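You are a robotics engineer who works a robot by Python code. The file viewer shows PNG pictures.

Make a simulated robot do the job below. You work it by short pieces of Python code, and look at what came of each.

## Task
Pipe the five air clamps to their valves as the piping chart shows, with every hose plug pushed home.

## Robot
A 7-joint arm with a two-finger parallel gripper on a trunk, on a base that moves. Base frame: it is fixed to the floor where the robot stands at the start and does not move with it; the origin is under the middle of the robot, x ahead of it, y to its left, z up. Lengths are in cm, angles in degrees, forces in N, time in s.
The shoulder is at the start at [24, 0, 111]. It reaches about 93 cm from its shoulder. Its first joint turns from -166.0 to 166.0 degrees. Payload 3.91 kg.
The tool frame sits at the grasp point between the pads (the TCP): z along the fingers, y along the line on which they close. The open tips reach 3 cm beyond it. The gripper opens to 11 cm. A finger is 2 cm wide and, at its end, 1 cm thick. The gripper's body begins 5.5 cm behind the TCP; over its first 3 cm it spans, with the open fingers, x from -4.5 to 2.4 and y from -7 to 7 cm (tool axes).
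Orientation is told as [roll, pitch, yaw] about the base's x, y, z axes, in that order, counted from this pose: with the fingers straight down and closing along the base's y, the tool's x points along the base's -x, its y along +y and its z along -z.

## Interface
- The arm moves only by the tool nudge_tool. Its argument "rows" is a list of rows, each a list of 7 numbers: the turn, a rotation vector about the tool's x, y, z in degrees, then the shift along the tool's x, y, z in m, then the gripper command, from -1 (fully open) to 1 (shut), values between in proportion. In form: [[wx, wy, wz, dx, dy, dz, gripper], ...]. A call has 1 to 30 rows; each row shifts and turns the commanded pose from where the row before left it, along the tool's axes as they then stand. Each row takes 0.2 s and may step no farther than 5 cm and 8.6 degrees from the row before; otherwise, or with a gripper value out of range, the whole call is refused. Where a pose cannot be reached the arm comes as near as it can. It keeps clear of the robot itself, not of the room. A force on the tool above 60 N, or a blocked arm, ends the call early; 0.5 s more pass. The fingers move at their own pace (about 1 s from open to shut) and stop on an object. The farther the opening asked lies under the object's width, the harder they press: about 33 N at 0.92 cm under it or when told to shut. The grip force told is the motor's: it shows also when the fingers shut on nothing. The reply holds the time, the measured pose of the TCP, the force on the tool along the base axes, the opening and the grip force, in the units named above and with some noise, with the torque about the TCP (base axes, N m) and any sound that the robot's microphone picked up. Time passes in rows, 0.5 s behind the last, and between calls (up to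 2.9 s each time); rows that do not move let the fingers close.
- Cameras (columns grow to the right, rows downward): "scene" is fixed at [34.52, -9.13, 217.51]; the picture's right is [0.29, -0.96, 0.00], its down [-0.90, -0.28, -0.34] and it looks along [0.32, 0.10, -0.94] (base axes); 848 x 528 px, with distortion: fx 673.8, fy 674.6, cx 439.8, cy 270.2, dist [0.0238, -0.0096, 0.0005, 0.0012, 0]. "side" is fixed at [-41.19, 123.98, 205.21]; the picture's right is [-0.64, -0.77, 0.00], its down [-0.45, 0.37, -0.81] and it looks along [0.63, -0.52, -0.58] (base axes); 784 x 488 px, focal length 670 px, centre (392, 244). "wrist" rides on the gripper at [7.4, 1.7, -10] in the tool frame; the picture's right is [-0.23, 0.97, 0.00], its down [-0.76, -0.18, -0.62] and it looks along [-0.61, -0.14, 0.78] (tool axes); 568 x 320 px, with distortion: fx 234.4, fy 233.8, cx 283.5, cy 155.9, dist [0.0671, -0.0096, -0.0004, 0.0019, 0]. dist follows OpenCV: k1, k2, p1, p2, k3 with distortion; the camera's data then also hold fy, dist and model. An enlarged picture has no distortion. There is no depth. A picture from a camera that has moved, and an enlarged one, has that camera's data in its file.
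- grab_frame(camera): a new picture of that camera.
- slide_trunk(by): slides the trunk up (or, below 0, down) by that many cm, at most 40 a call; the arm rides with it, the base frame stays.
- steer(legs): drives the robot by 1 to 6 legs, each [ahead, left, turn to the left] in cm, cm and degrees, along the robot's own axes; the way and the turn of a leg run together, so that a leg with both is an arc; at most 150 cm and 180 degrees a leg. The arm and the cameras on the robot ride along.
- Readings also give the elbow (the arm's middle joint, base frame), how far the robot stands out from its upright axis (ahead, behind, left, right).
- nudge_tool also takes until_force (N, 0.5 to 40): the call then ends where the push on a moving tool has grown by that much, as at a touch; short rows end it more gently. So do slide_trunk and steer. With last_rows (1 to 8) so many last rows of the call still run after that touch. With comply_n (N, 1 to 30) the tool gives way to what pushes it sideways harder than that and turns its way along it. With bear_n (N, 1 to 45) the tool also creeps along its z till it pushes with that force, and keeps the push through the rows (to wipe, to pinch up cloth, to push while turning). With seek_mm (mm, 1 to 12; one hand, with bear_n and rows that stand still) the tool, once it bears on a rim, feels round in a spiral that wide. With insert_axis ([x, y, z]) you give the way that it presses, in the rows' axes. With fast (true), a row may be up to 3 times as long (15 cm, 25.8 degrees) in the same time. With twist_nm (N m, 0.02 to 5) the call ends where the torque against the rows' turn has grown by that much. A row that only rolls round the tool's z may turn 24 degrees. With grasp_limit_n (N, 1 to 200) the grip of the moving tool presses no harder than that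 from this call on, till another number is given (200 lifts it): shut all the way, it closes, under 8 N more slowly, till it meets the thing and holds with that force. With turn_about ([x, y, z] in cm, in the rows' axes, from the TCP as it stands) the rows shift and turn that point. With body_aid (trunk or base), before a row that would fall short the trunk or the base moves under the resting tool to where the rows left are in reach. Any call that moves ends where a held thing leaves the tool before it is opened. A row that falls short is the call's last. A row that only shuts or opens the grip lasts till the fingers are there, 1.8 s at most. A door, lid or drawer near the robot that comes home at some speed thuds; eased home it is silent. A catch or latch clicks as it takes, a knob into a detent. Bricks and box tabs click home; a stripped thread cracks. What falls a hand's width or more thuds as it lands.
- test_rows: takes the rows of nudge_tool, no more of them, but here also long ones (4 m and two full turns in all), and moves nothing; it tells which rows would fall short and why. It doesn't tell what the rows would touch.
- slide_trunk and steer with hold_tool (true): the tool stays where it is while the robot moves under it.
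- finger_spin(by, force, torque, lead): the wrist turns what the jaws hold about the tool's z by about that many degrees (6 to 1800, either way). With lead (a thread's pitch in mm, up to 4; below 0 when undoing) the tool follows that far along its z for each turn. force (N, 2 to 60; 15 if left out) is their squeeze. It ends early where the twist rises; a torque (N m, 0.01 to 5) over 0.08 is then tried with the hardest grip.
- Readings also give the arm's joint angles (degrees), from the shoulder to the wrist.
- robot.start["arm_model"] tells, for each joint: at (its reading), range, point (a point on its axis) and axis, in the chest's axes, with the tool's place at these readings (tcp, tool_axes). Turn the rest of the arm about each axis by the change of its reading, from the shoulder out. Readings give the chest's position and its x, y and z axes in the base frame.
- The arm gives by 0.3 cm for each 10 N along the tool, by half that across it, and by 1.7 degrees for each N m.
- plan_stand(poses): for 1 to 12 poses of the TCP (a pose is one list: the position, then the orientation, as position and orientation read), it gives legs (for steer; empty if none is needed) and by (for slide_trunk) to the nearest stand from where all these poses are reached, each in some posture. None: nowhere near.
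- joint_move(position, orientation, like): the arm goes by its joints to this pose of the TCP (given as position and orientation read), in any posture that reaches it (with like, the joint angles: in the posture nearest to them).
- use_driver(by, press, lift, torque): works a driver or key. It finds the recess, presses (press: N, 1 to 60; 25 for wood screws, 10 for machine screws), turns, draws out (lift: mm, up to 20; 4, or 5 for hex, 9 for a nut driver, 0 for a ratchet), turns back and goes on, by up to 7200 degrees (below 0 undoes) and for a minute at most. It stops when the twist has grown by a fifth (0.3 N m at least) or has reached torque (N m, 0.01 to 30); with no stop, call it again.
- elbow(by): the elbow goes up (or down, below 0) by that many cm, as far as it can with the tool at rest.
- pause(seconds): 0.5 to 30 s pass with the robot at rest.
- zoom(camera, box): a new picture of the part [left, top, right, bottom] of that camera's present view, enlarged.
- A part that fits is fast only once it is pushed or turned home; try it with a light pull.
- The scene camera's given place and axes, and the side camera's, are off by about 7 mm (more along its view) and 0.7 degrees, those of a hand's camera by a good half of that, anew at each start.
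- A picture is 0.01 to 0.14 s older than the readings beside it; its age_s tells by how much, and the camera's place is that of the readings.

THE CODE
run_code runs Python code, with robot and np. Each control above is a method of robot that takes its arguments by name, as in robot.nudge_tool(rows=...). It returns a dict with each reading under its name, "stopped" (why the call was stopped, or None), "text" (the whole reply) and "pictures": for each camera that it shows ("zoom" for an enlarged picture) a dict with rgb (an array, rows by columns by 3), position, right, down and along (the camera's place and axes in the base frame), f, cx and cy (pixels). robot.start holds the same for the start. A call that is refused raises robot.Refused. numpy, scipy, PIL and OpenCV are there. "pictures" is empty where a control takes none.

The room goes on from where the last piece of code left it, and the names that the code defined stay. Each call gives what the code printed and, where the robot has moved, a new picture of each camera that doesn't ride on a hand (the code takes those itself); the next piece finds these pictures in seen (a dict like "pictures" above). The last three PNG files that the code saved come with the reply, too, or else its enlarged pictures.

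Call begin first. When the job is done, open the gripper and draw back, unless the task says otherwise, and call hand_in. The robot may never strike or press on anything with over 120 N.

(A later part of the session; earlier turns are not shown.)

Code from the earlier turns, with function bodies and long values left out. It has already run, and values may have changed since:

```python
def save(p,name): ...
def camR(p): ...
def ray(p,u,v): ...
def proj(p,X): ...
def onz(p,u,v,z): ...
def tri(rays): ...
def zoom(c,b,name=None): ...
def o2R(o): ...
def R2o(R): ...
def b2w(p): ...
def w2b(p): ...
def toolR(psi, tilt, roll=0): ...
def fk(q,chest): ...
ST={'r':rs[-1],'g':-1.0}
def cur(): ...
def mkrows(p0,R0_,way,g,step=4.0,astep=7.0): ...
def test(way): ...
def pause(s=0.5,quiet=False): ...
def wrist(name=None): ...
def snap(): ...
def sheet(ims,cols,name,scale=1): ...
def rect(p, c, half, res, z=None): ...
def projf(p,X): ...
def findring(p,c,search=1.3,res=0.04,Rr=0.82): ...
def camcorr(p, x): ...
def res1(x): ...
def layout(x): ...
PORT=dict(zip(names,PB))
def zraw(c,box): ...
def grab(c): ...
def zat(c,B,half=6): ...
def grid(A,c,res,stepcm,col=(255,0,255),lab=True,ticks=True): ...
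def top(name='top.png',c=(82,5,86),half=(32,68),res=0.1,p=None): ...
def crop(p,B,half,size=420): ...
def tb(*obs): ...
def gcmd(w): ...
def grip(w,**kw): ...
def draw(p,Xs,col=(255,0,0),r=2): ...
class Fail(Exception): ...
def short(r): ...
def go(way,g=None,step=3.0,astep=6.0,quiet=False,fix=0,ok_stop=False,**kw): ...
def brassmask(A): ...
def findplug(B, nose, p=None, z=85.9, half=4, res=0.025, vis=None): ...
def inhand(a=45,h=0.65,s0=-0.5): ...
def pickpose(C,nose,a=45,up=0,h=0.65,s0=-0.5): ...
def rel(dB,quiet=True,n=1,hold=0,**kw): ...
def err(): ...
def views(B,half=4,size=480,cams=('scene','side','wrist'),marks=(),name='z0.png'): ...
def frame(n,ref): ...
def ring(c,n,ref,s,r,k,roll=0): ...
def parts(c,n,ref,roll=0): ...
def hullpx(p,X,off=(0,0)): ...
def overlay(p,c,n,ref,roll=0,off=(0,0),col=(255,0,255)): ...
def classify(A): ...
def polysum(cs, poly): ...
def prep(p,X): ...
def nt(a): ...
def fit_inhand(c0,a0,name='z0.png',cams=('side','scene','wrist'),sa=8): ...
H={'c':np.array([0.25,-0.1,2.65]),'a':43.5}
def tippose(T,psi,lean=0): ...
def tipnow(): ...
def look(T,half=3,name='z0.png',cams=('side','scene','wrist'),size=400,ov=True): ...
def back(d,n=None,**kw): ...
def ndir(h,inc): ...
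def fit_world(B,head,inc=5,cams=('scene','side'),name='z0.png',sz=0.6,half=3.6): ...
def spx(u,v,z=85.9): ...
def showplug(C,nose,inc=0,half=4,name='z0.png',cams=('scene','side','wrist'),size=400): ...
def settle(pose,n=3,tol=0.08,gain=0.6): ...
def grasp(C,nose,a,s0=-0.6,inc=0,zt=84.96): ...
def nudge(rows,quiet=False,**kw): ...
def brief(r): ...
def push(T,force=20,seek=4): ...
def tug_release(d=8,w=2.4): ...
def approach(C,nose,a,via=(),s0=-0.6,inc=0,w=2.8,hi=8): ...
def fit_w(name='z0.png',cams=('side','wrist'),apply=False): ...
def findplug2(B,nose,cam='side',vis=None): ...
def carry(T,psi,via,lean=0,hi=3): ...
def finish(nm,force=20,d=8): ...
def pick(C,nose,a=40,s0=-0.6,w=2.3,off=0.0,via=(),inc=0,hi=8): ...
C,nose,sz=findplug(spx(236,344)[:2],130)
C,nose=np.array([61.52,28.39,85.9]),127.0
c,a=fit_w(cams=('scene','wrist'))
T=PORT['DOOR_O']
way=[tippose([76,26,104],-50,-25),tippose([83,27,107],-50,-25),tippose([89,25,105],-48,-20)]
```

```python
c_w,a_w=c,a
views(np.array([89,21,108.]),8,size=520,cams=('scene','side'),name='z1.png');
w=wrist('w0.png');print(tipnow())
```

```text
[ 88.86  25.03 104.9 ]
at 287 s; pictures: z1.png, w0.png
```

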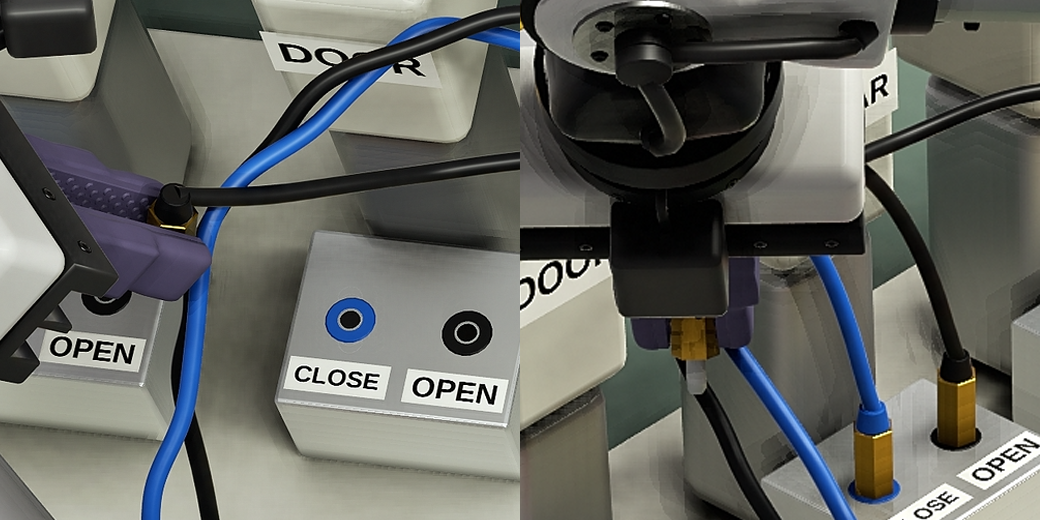

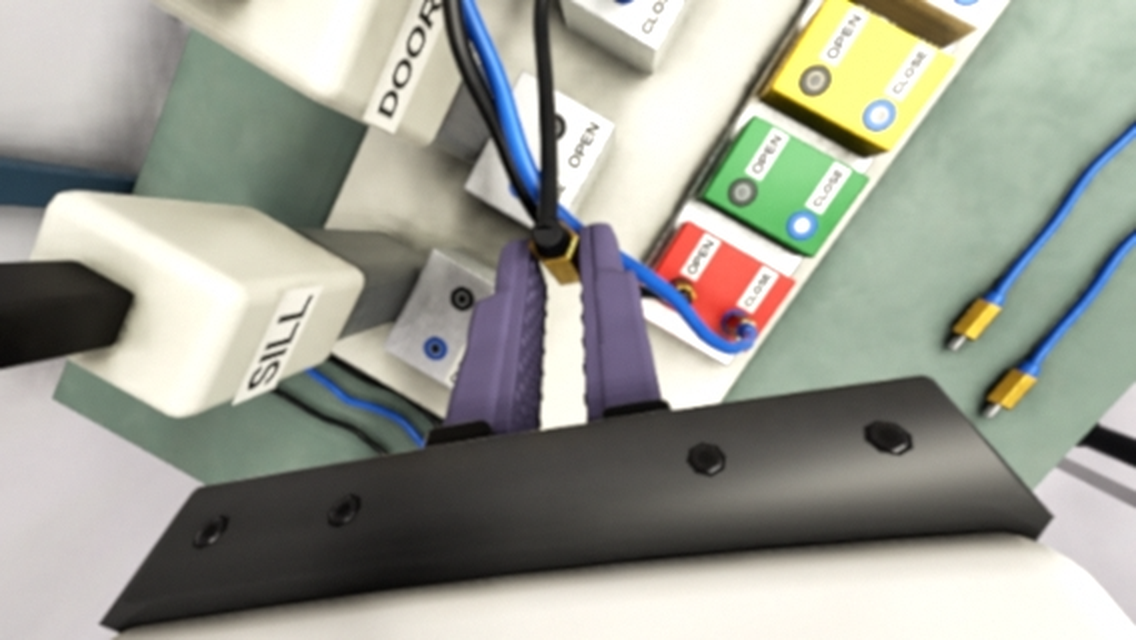

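```python
v=views(np.array([89,23,109.]),3,size=420,cams=('scene','wrist'),name='z0.png')
rel([0,-2,5],n=6,until_force=5,quiet=False);pause()
views(np.array([88,17,105.]),13,size=520,cams=('scene','side'),name='z1.png');
w=wrist('w0.png');print(tipnow())
```

```text
t 289.9 B [ 88.76  23.34 114.72] F [-0.5 -0.5 -0.7] w 1.35 q [-26, 113, -109, 30, -93, 101, 87] elb [55, 8, 124] 
t 290.4 B [ 88.77  23.35 114.69] F [-0.1  0.1 -0.1] w 1.35 q [-26, 113, -109, 30, -93, 101, 87] elb [55, 8, 124] 
[ 89.15  23.01 109.99]
at 290 s; pictures: scene, side, z0.png, z1.png, w0.png
```

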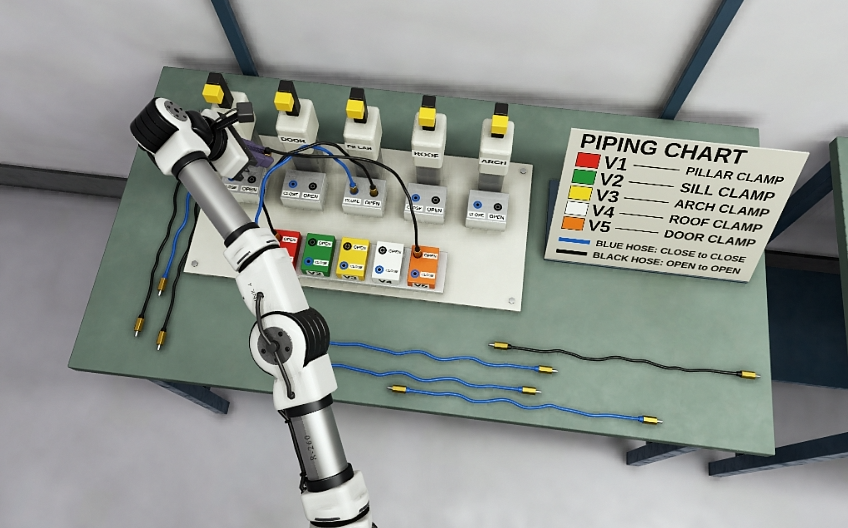

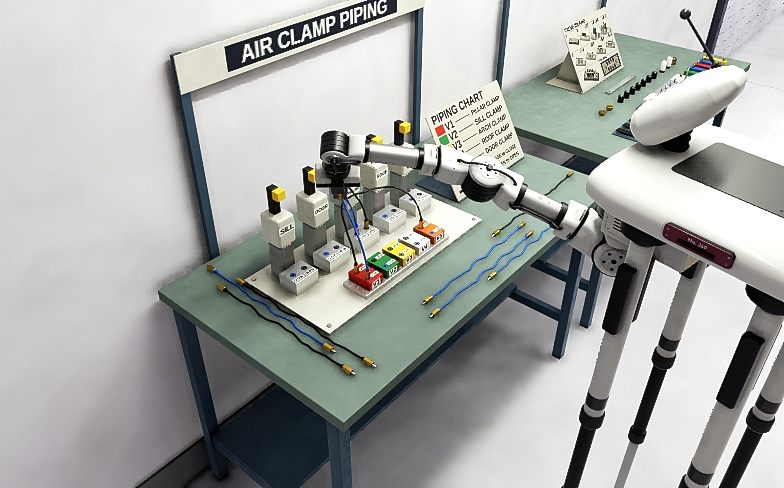

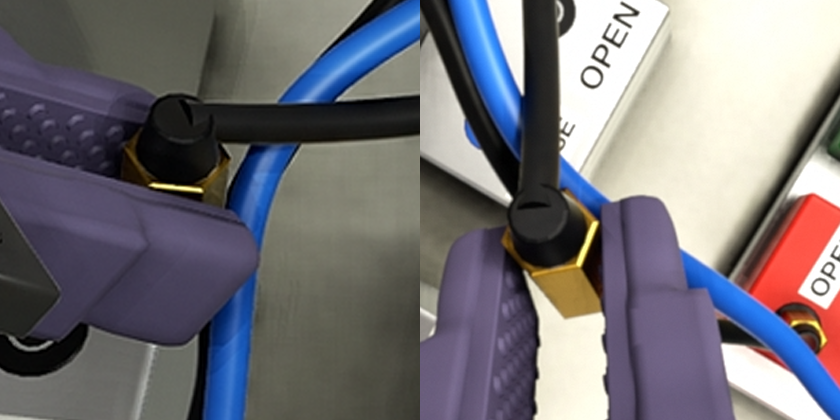

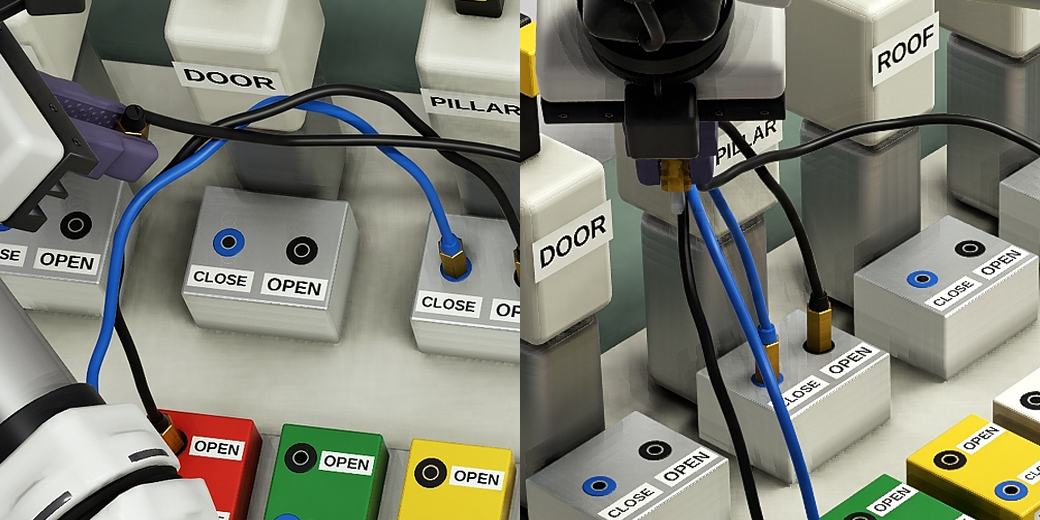

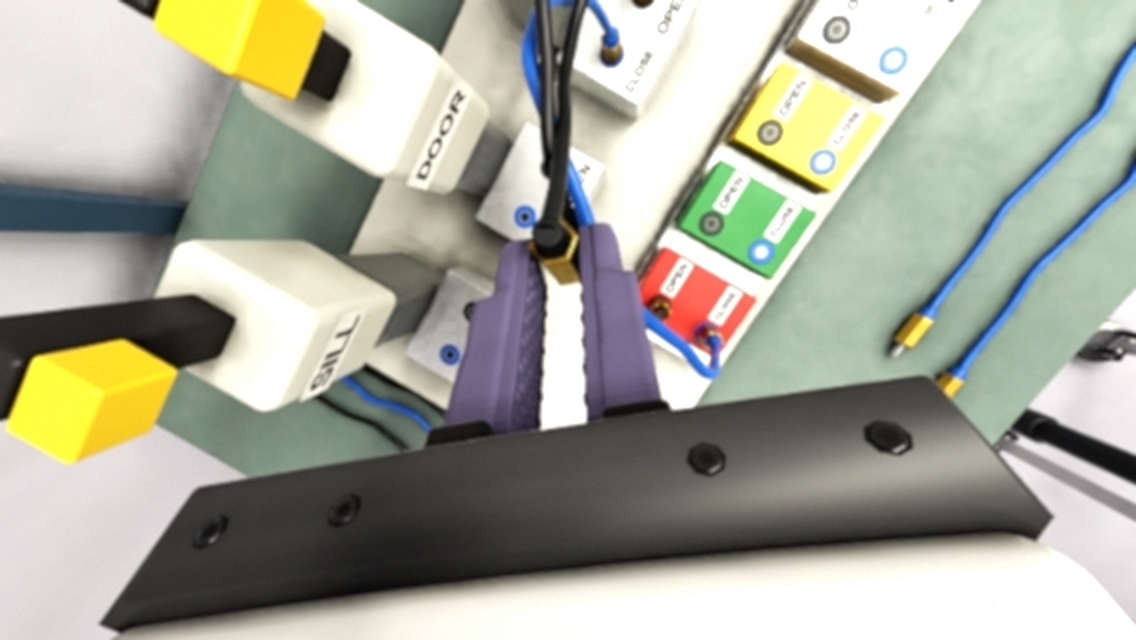

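```python
v=views(np.array([89,20,113.]),5,size=420,cams=('scene','side','wrist'),name='z0.png')
go(tippose([88,14,113],-60,-35),step=2,until_force=5);pause()
views(np.array([87,8,108.]),16,size=520,cams=('scene','side'),name='z1.png');
v=views(tipnow()+[0,0,4],4,size=420,cams=('scene','side','wrist'),name='z2.png')
```

```text
t 295.1 B [ 88.23  13.55 117.59] F [-0.3  0.7 -0.1] w 1.35 q [-12, 116, -100, 34, -83, 107, 92] elb [56, 1, 126] 
   err [ 0.07 -0.22  0.08] 0.33
t 295.7 B [ 88.22  13.53 117.62] F [-0.1  0.1 -0.4] w 1.35 q [-12, 116, -100, 34, -83, 107, 92] elb [56, 1, 126]
at 296 s; pictures: scene, side, z0.png, z1.png, z2.png
```

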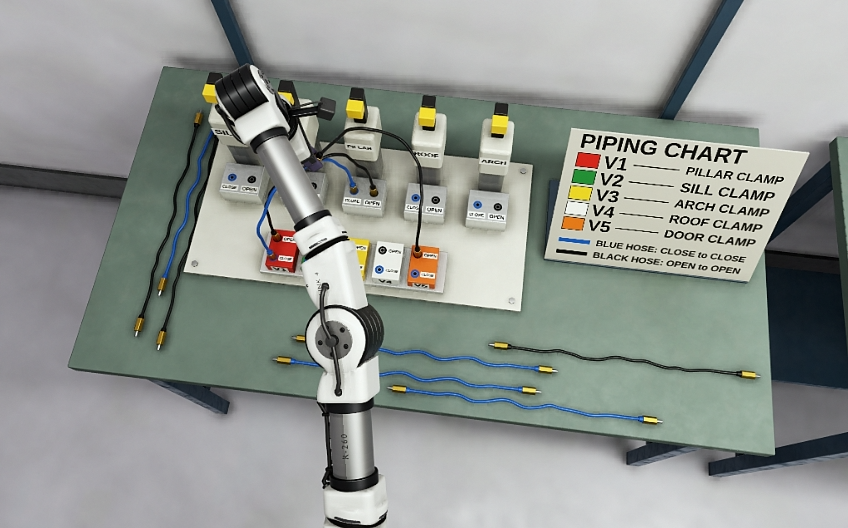

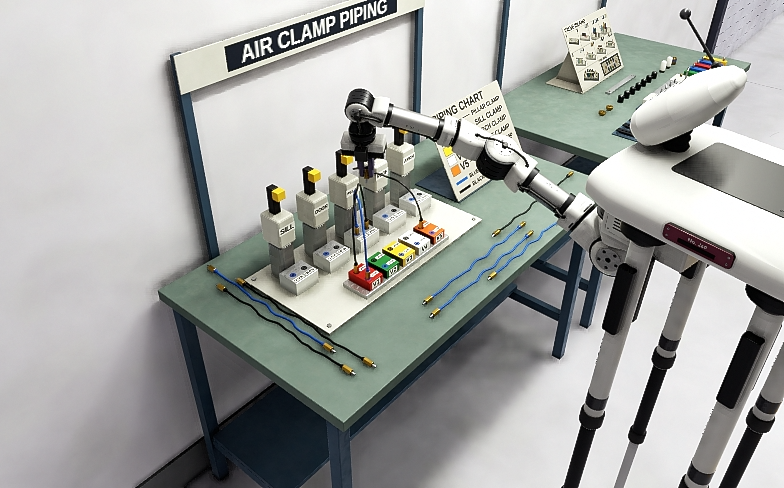

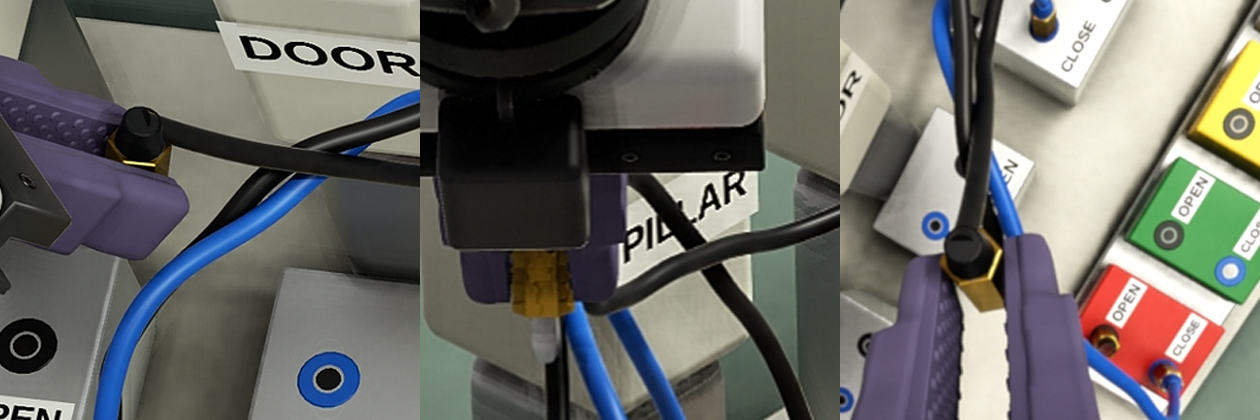

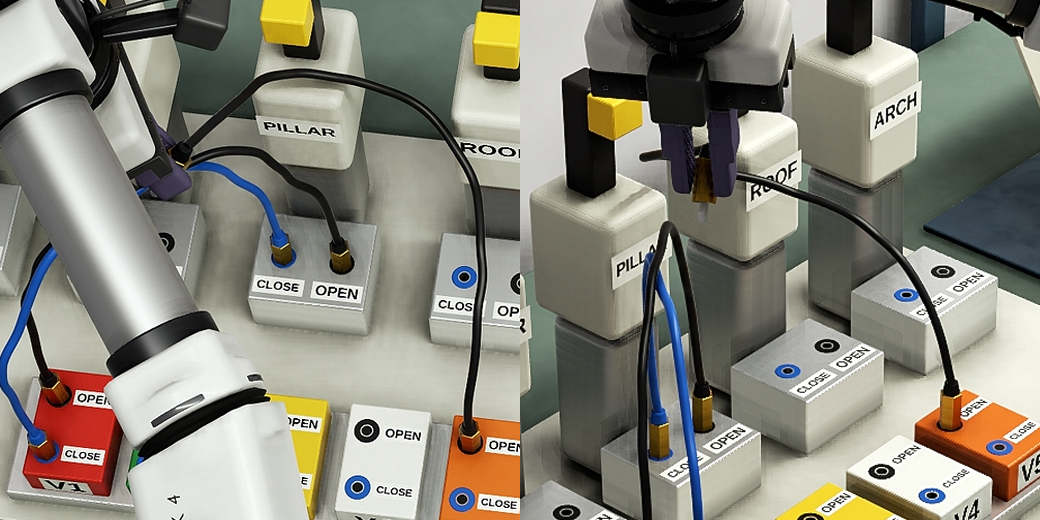

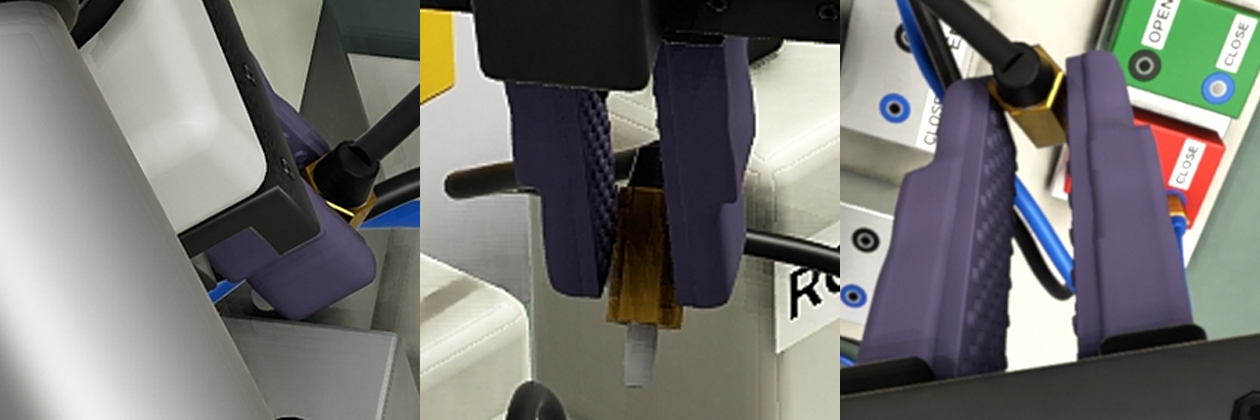

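```python
ims=[]
for P,psi,lean in (([86,17,116],-60,-75),([85,15,113],-60,-35),([84,13,112],-60,-5)):
    go(tippose(P,psi,lean),step=2,until_force=5,quiet=True);pause(quiet=True)
    p,R=cur();Bt=w2b(p+R@(H['c']-2.2*nt(H['a'])))
    ims+=[v['rgb'] for v in views(Bt,5,size=330,cams=('wrist',),name=None)]+[v['rgb'] for v in views(np.array([86,7,108.]),17,size=330,cams=('scene','side'),name=None)]
sheet(ims,3,'z0.png');brief(ST['r'])
```

```text
t 297.2 B [ 87.79  13.62 118.26] F [-1.2  0.7  0.8] w 1.35 q [-19, 113, -97, 10, -75, 112, 81] elb [56, 5, 125] 
    ['out of reach, approached as far as the arm can: row 4 (row 4: the arm is stretched; short by 0.2 cm and 4.0 degrees)']
Traceback (most recent call last):
  File "code46", line 4, in <module>
    go(tippose(P,psi,lean),step=2,until_force=5,quiet=True);pause(quiet=True)
    ~~^^^^^^^^^^^^^^^^^^^^^^^^^^^^^^^^^^^^^^^^^^^^^^^^^^^^^
  File "code13", line 16, in go
    if short(r): brief(r); raise Fail('short')
                           ^^^^^^^^^^^^^^^^^^^
Fail: short
at 297 s; pictures: scene, side
```

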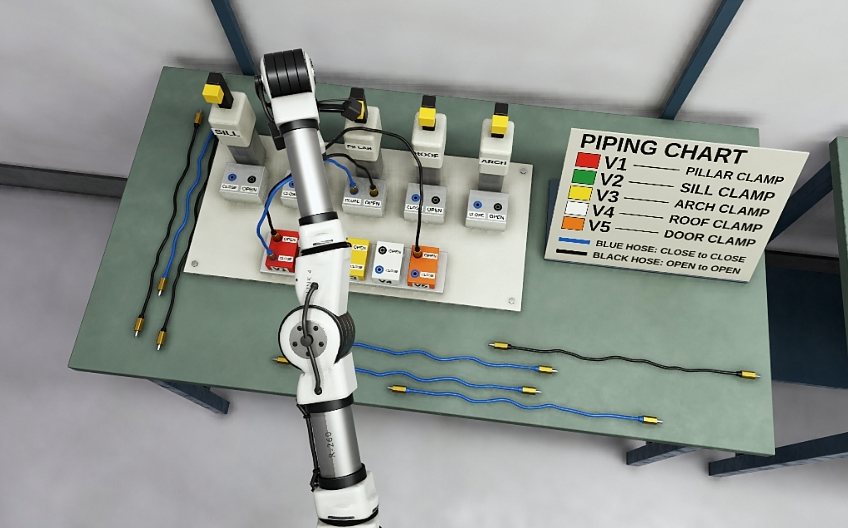

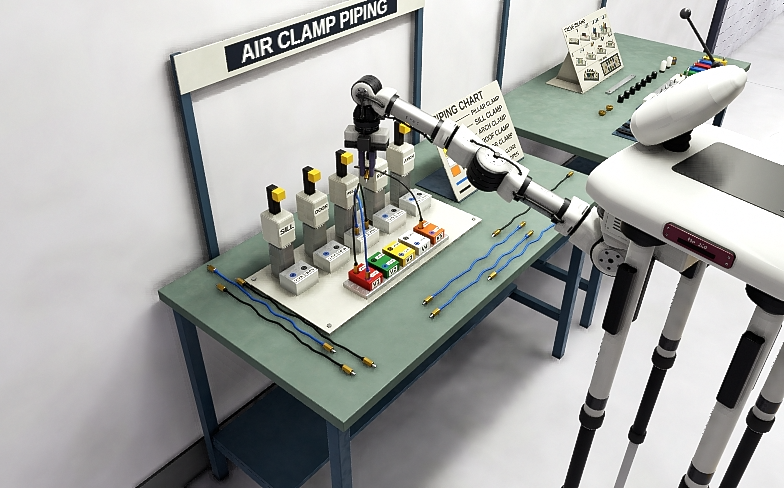

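```python
ims=[]
go(tippose([80,14,114],-60,-40),step=2,quiet=True)
for P,psi,lean in (([72,22,108],-60,-85),([73,16,104],-60,-40),([74,12,96],-60,-5)):
    w_=tippose(P,psi,lean);t=test([w_])['text']
    if 'every row' not in t: print(t);break
    go(w_,step=2,until_force=5,quiet=True);pause(quiet=True)
    p,R=cur();Bt=w2b(p+R@(H['c']-2.2*nt(H['a'])))
    ims+=[v['rgb'] for v in views(Bt,5,size=330,cams=('wrist',),name=None)]+[v['rgb'] for v in views(np.array([78,7,102.]),19,size=330,cams=('scene','side'),name=None)]
sheet(ims,3,'z0.png');brief(ST['r'])
```

```text
t 311.9 B [ 73.05  13.35 100.42] F [ 0.3  0.1 -0.3] w 1.35 q [1, 116, -108, 100, -94, 105, 141] elb [56, -7, 126]
at 312 s; pictures: scene, side, z0.png
```

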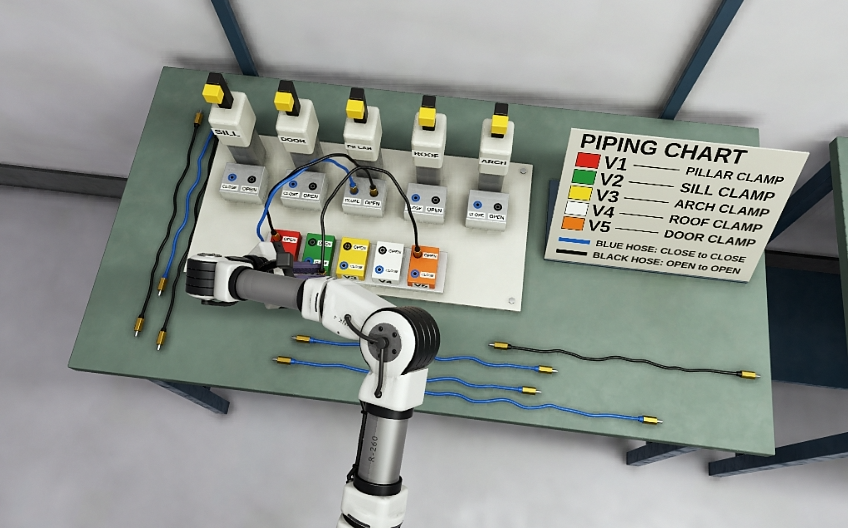

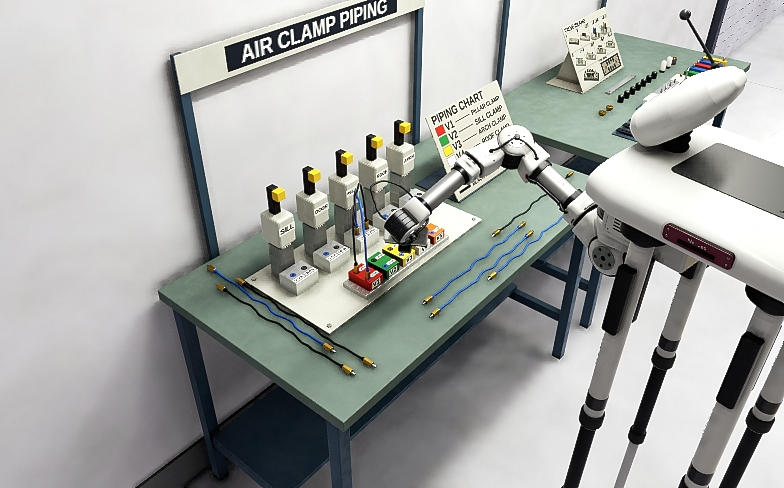

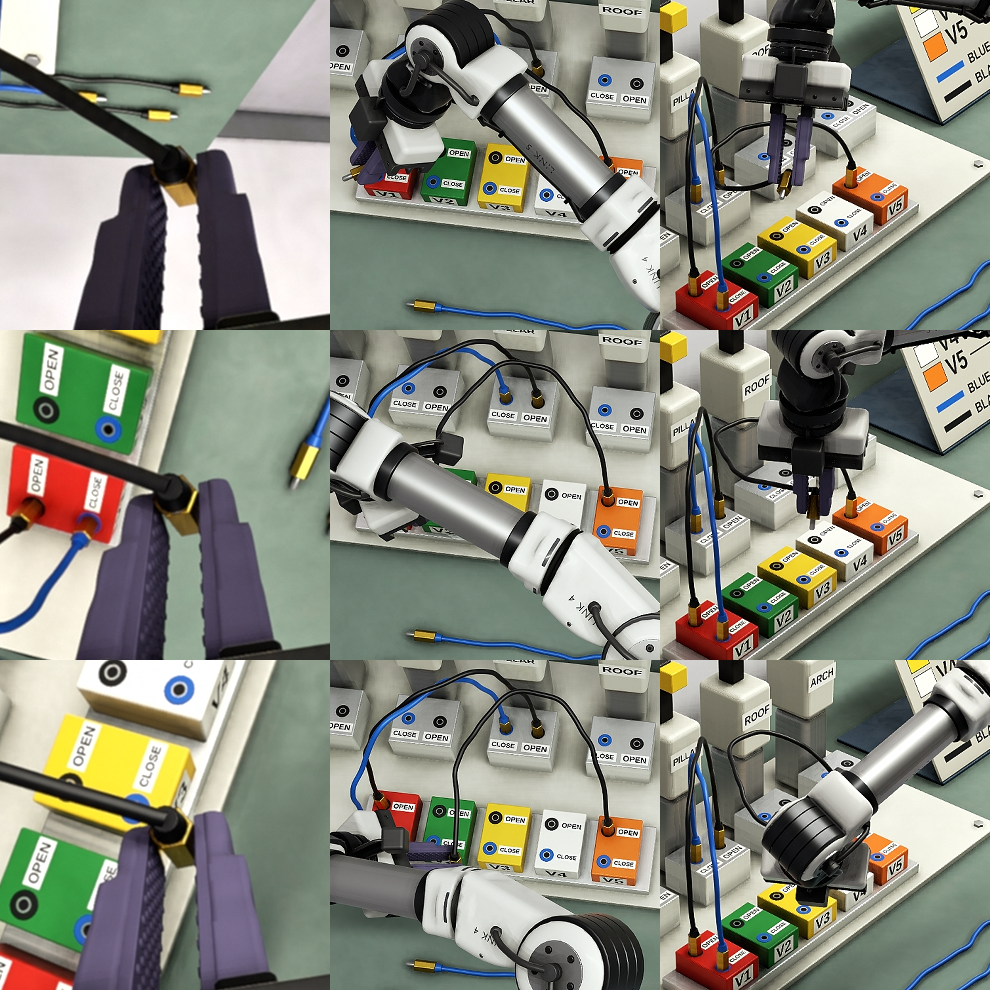

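```python
H['c'],H['a']=np.array([0.14,-0.05,2.88]),40.3
way=[tippose([74,16,108],-45,-10),tippose([80,19,113],-35,-5),tippose([88,20,113],-30,0),tippose([95,22,112],-30,0),tippose([95.5,22,106],-38,0)]
print(test(way+[tippose([95.6,20,98],-45),tippose(T-[0,0,1.5],-45)])['text'])
go(way,step=2,until_force=6)
views(np.array([89,14,103.]),15,size=520,cams=('scene','side'),name='z1.png');
w=wrist('w0.png');print(tipnow())
```

```text
every row is in reach
t 329.0 B [ 93.84  23.55 110.1 ] F [-0.4  0.1  0.1] w 1.35 q [-23, 106, -104, 40, -119, 92, 88] elb [57, 7, 120] 
   err [-0.18 -0.18  0.16] 0.1
[ 95.67  22.17 105.84]
at 329 s; pictures: scene, side, z1.png, w0.png
```

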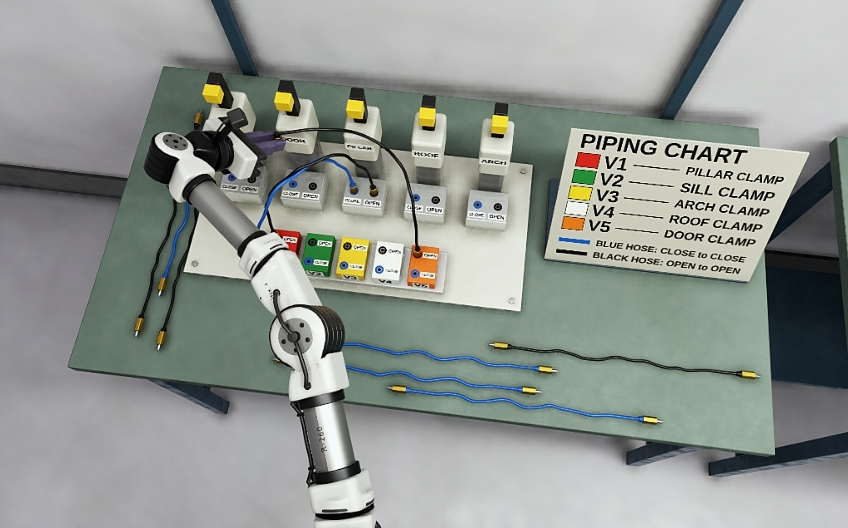

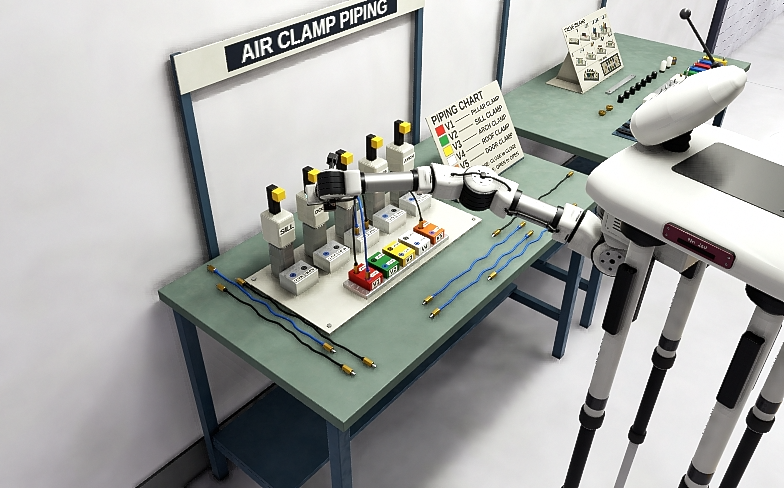

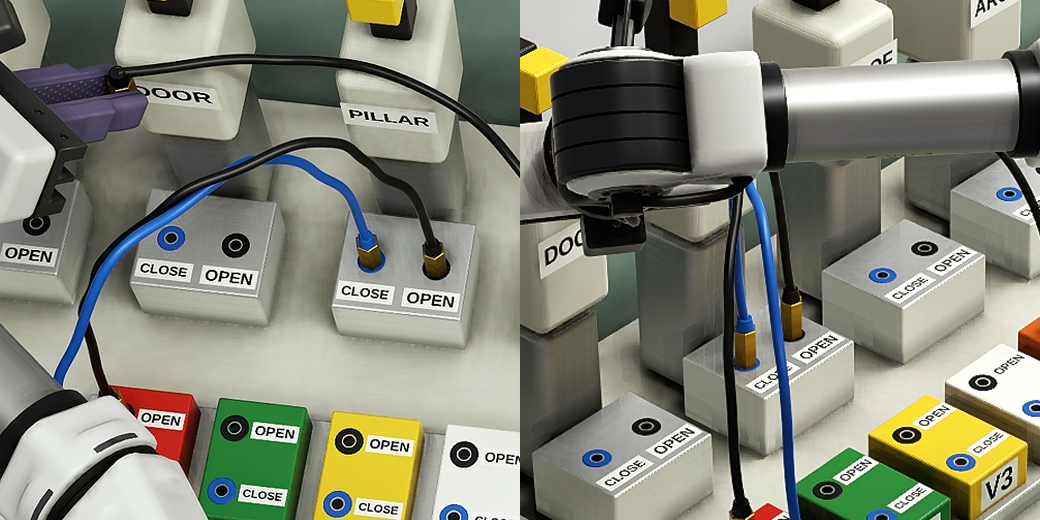

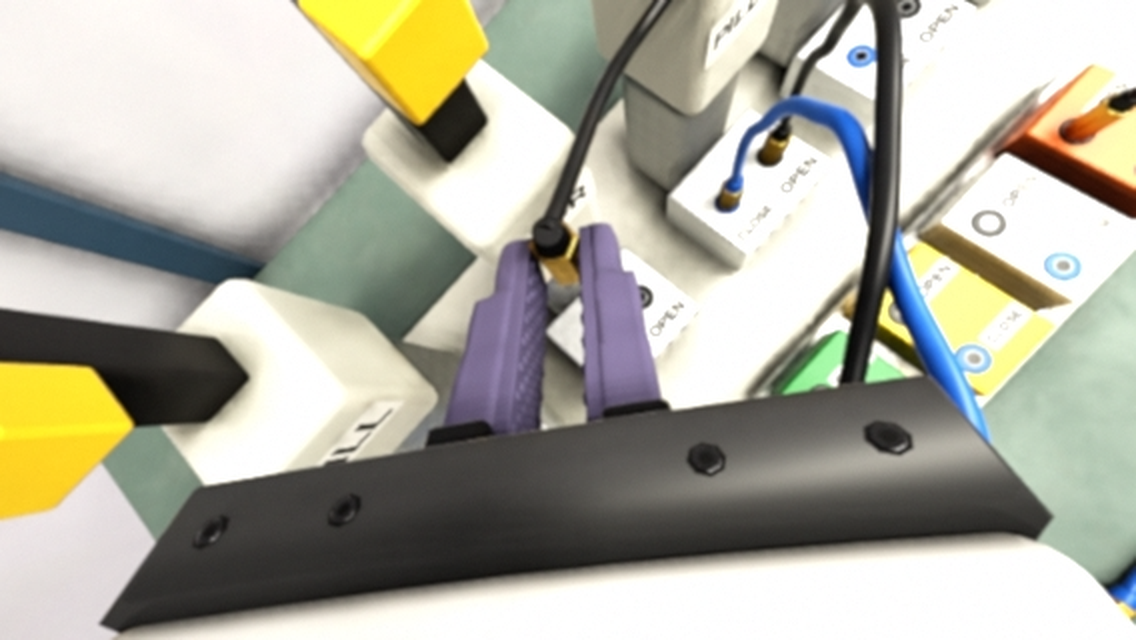

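```python
go([tippose([95.6,21,99],-45),tippose(T+[0,0,3],-45)],step=1.5,until_force=6,quiet=True)
carry(T,-45,[])
look(T,cams=('scene','wrist'),half=4,size=450)
```

```text
t 336.9 B [94.07 20.47 95.75] F [0.2 0.3 0.2] w 1.35 q [-20, 95, -108, 44, -123, 90, 101] elb [58, 5, 114] 
   err [-0.08  0.09 -0.17] 0.24
settle [-0.04 -0.03 -0.02]
at 338 s; pictures: scene, side, z0.png
```

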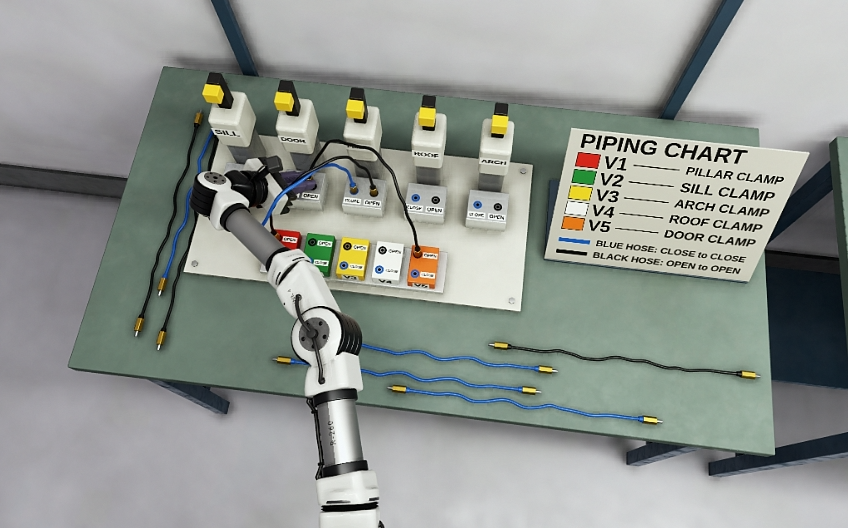

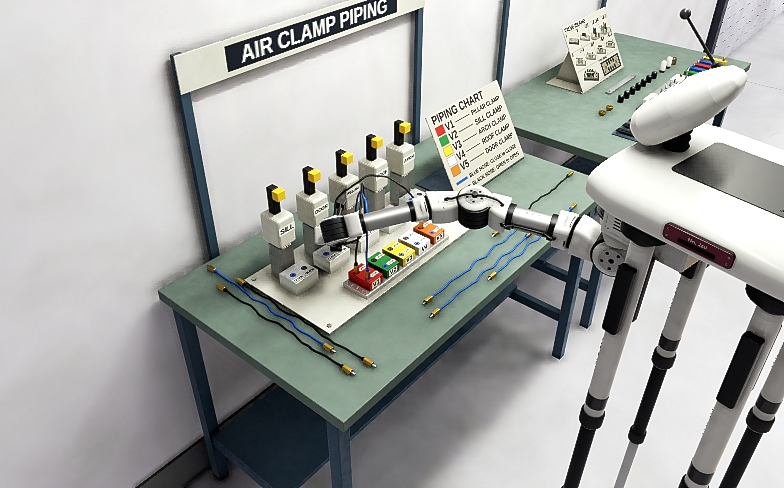

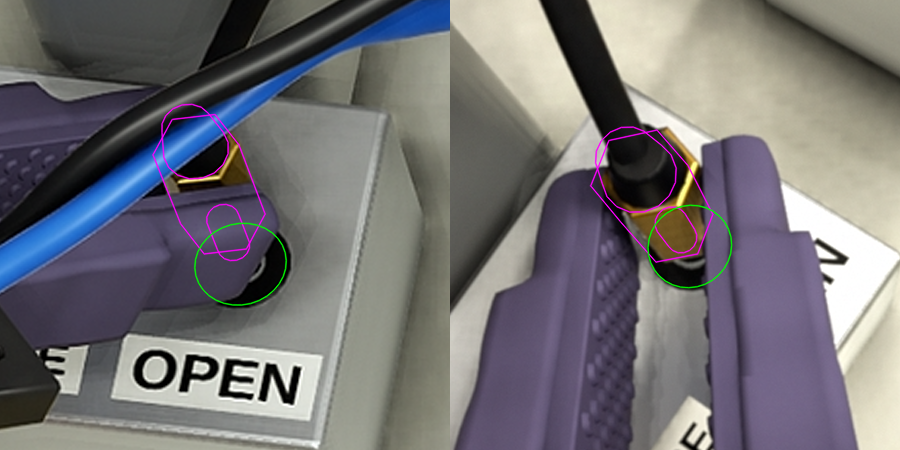

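```python
finish('DOOR_O',d=7)
go([(b2w([87,30,108]),toolR(-42,50)),(b2w([72,34,112]),toolR(-35,35))],until_force=6,quiet=True)
go([(b2w([62,15,110]),toolR(0,10)),(b2w([66,8,108]),toolR(60,0))])
views(np.array([88,10,100.]),22,size=560,cams=('scene','side'),name='z1.png');
```

```text
touch: tip-port [-0.01  0.08 -0.33] F [ 1.1  0.1 -0.3]
t 344.0 B [93.96 20.68 93.46] F [1.8 0.  8.3] w 1.35 q [-21, 93, -110, 44, -125, 89, 104] elb [58, 6, 112] STOP:stopped in row 10: it sank and bears again, or is held from two sides; the commanded pose 
    ['the tool went since the first touch: [-0.02, 0.1, -1.19]', 'heard: snap']
after: tip-port [ 0.13 -0.01 -1.41] ori [-0.4, 52.4, 144.6]
tug Fz -7.7 dz 0.04
t 350.7 B [90.16 24.6  98.05] F [0.2 1.2 0.5] w 2.37 q [-22, 98, -108, 50, -123, 96, 106] elb [58, 7, 115] 
t 366.6 B [ 66.16   8.11 108.05] F [ 0.5  0.1 -1.3] w 2.37 q [31, 106, -74, 109, -70, 99, 11] elb [52, -24, 122] 
   err [-0.16 -0.11 -0.05] 0.36
at 367 s; pictures: scene, side, z0.png, z1.png
```

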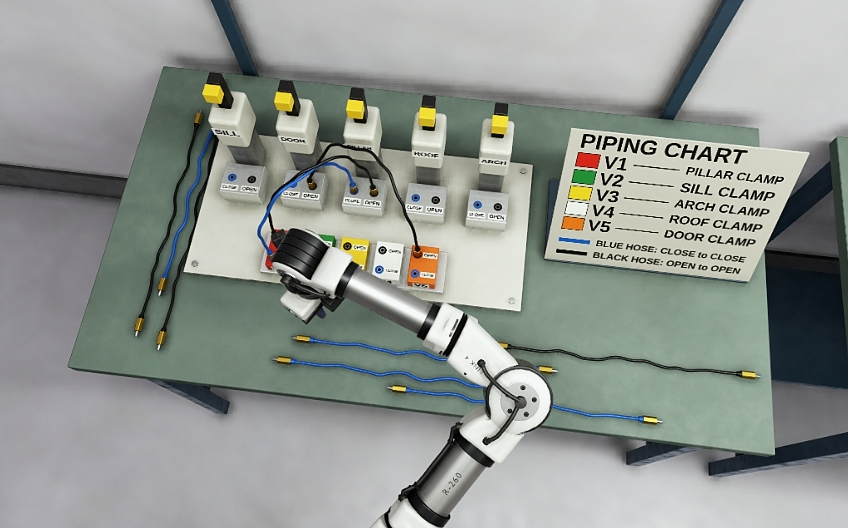

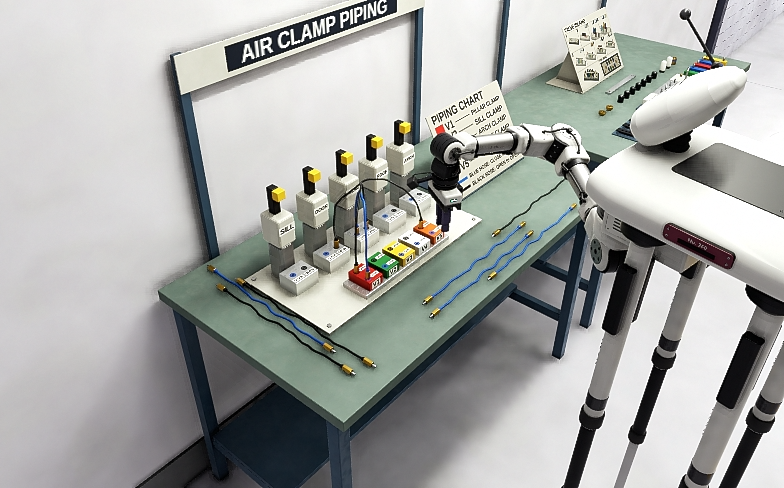

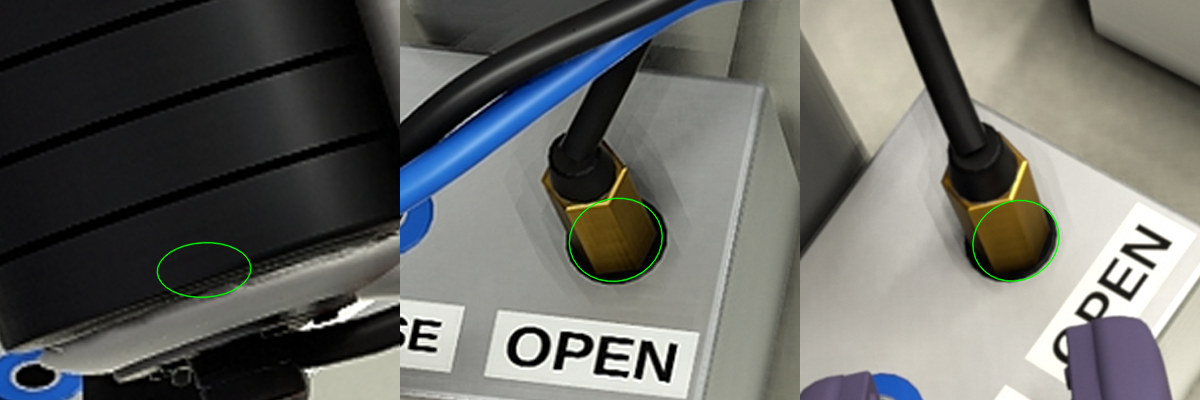

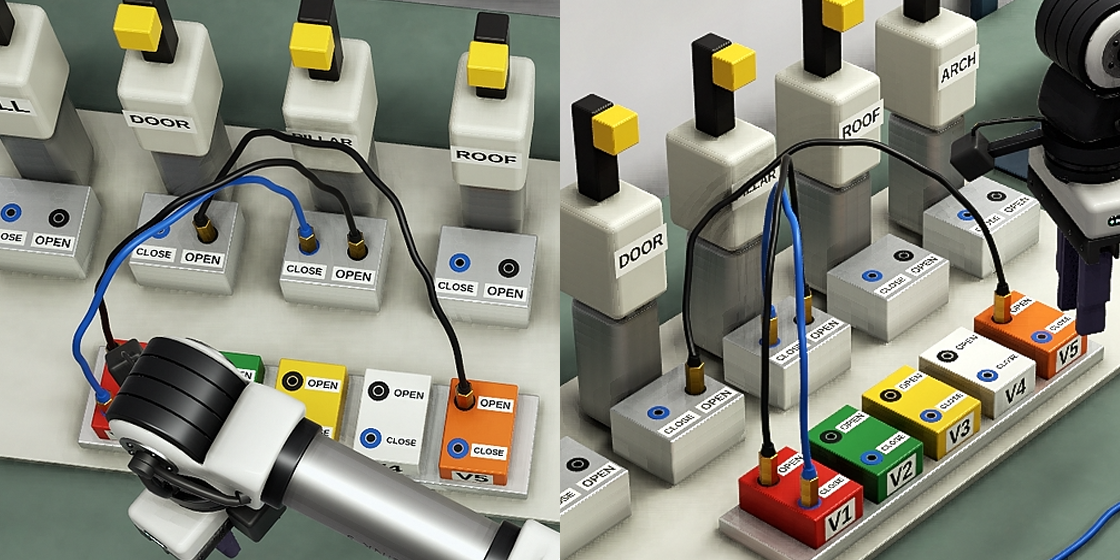

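```python
go((b2w([66,-2,108]),toolR(80,-20)),quiet=True)
V=[]
try: C,nose,sz=findplug([64.3,-33],-90,vis=V);print(C,nose,sz)
except Fail as e: print(e)
C2,nose2,sz2=findplug2([64.3,-33],-90,vis=V);print(C2,nose2,sz2)
sheet(V,2,'z0.png')
```

```text
[ 64.24 -32.93  85.9 ] -90.0 (np.float64(1.48), np.float64(2.7))
[ 64.26 -33.44  85.9 ] -90.0 (np.float64(1.6), np.float64(3.4))
at 368 s; pictures: scene, side, z0.png
```

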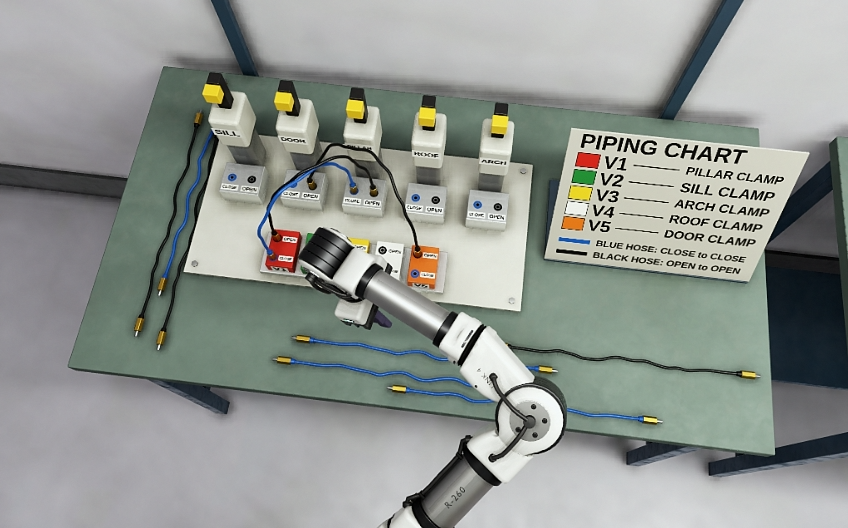

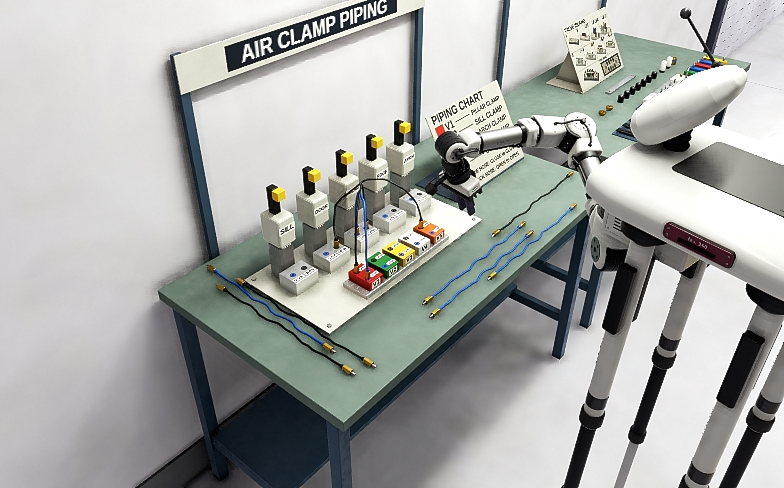

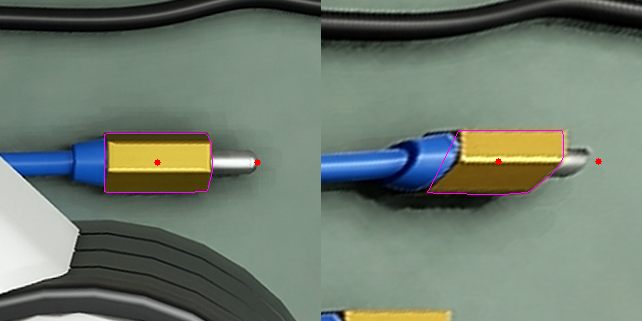

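```python
pick(C,nose,40,w=2.5)
go([(b2w([65,-26,99]),toolR(88,0)),tippose([68,-17,95],70)],step=2.5);pause(quiet=True)
c,a=fit_inhand(H['c'],H['a'],cams=('side','wrist'),name='z1.png',sa=3)
H['c'],H['a']=c*[1,0,1]+[0,-0.07,0],a
T=PORT['V5_C']
carry(T,40,[tippose([74,-9,95],50)])
look(T)
```

```text
t 372.7 B [ 64.04 -31.27  89.36] F [ 0.  -0.4 -0.3] w 2.54 q [64, 103, -109, 118, -116, 96, -44] elb [36, -37, 118] 
   err [0.2  0.11 0.03] 0.27
settle [ 0.04 -0.   -0.09]
corner z 84.98 stopped
t 377.3 B [ 64.15 -31.14  87.97] F [ 0.1  0.3 -0. ] w 1.38 q [63, 102, -110, 117, -117, 96, -44] elb [37, -37, 117] 
nominal in hand {'c': array([-0.03, -0.1 ,  2.75]), 'a': 40}
t 383.7 B [ 67.44 -18.91  99.18] F [-0.9  0.6 -0.1] w 1.37 q [79, 75, -77, 107, -60, 77, -54] elb [28, -39, 102] 
   err [-0.09 -0.08  0.11] 0.41
inhand c [ 0.08 -0.08  2.67] a 40.2 roll -1 offs [-0.22 -0.16] J -2.97
t 387.7 B [77.53 -6.49 95.33] F [-1.2  0.3  0.1] w 1.37 q [65, 82, -89, 116, -98, 45, 2] elb [37, -38, 106] 
   err [0.05 0.07 0.16] 0.58
settle [0.06 0.02 0.04]
at 388 s; pictures: scene, side, z1.png, z0.png
```

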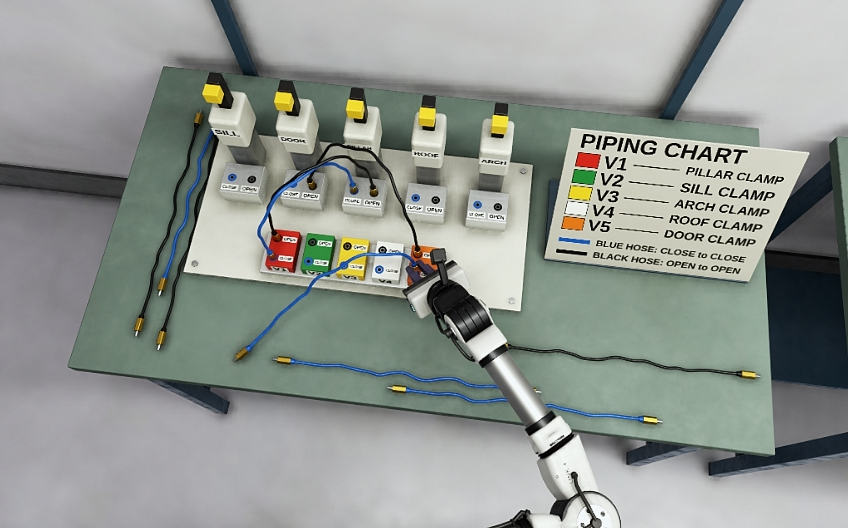

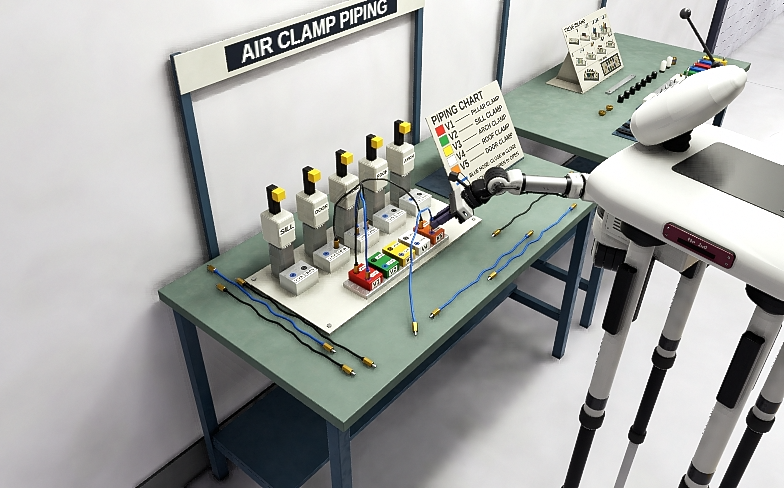

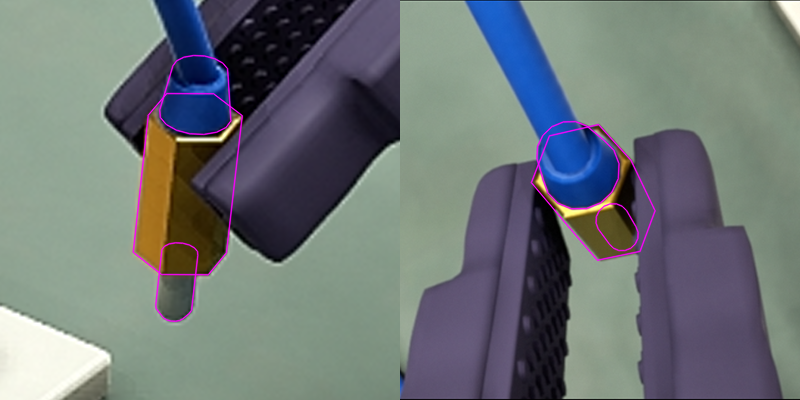

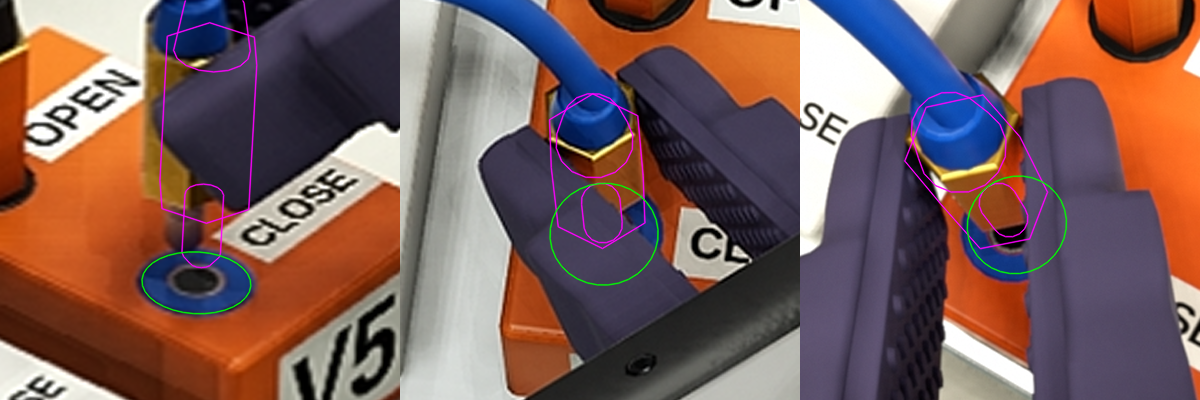

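```python
print(tipnow()-T,ST['r']['orientation']);pause(1.0);print(tipnow()-T,ST['r']['orientation'])
look(T)
```

```text
[-0.05 -0.01  0.42] [0.0, 50.0, -129.8]
t 389.2 B [77.52 -6.29 95.45] F [-0.1  0.1 -0.5] w 1.37 q [65, 81, -89, 117, -99, 45, 2] elb [36, -38, 106] 
[-0.05  0.14  0.57] [0.0, 50.0, -129.8]
at 389 s; pictures: scene, side, z0.png
```

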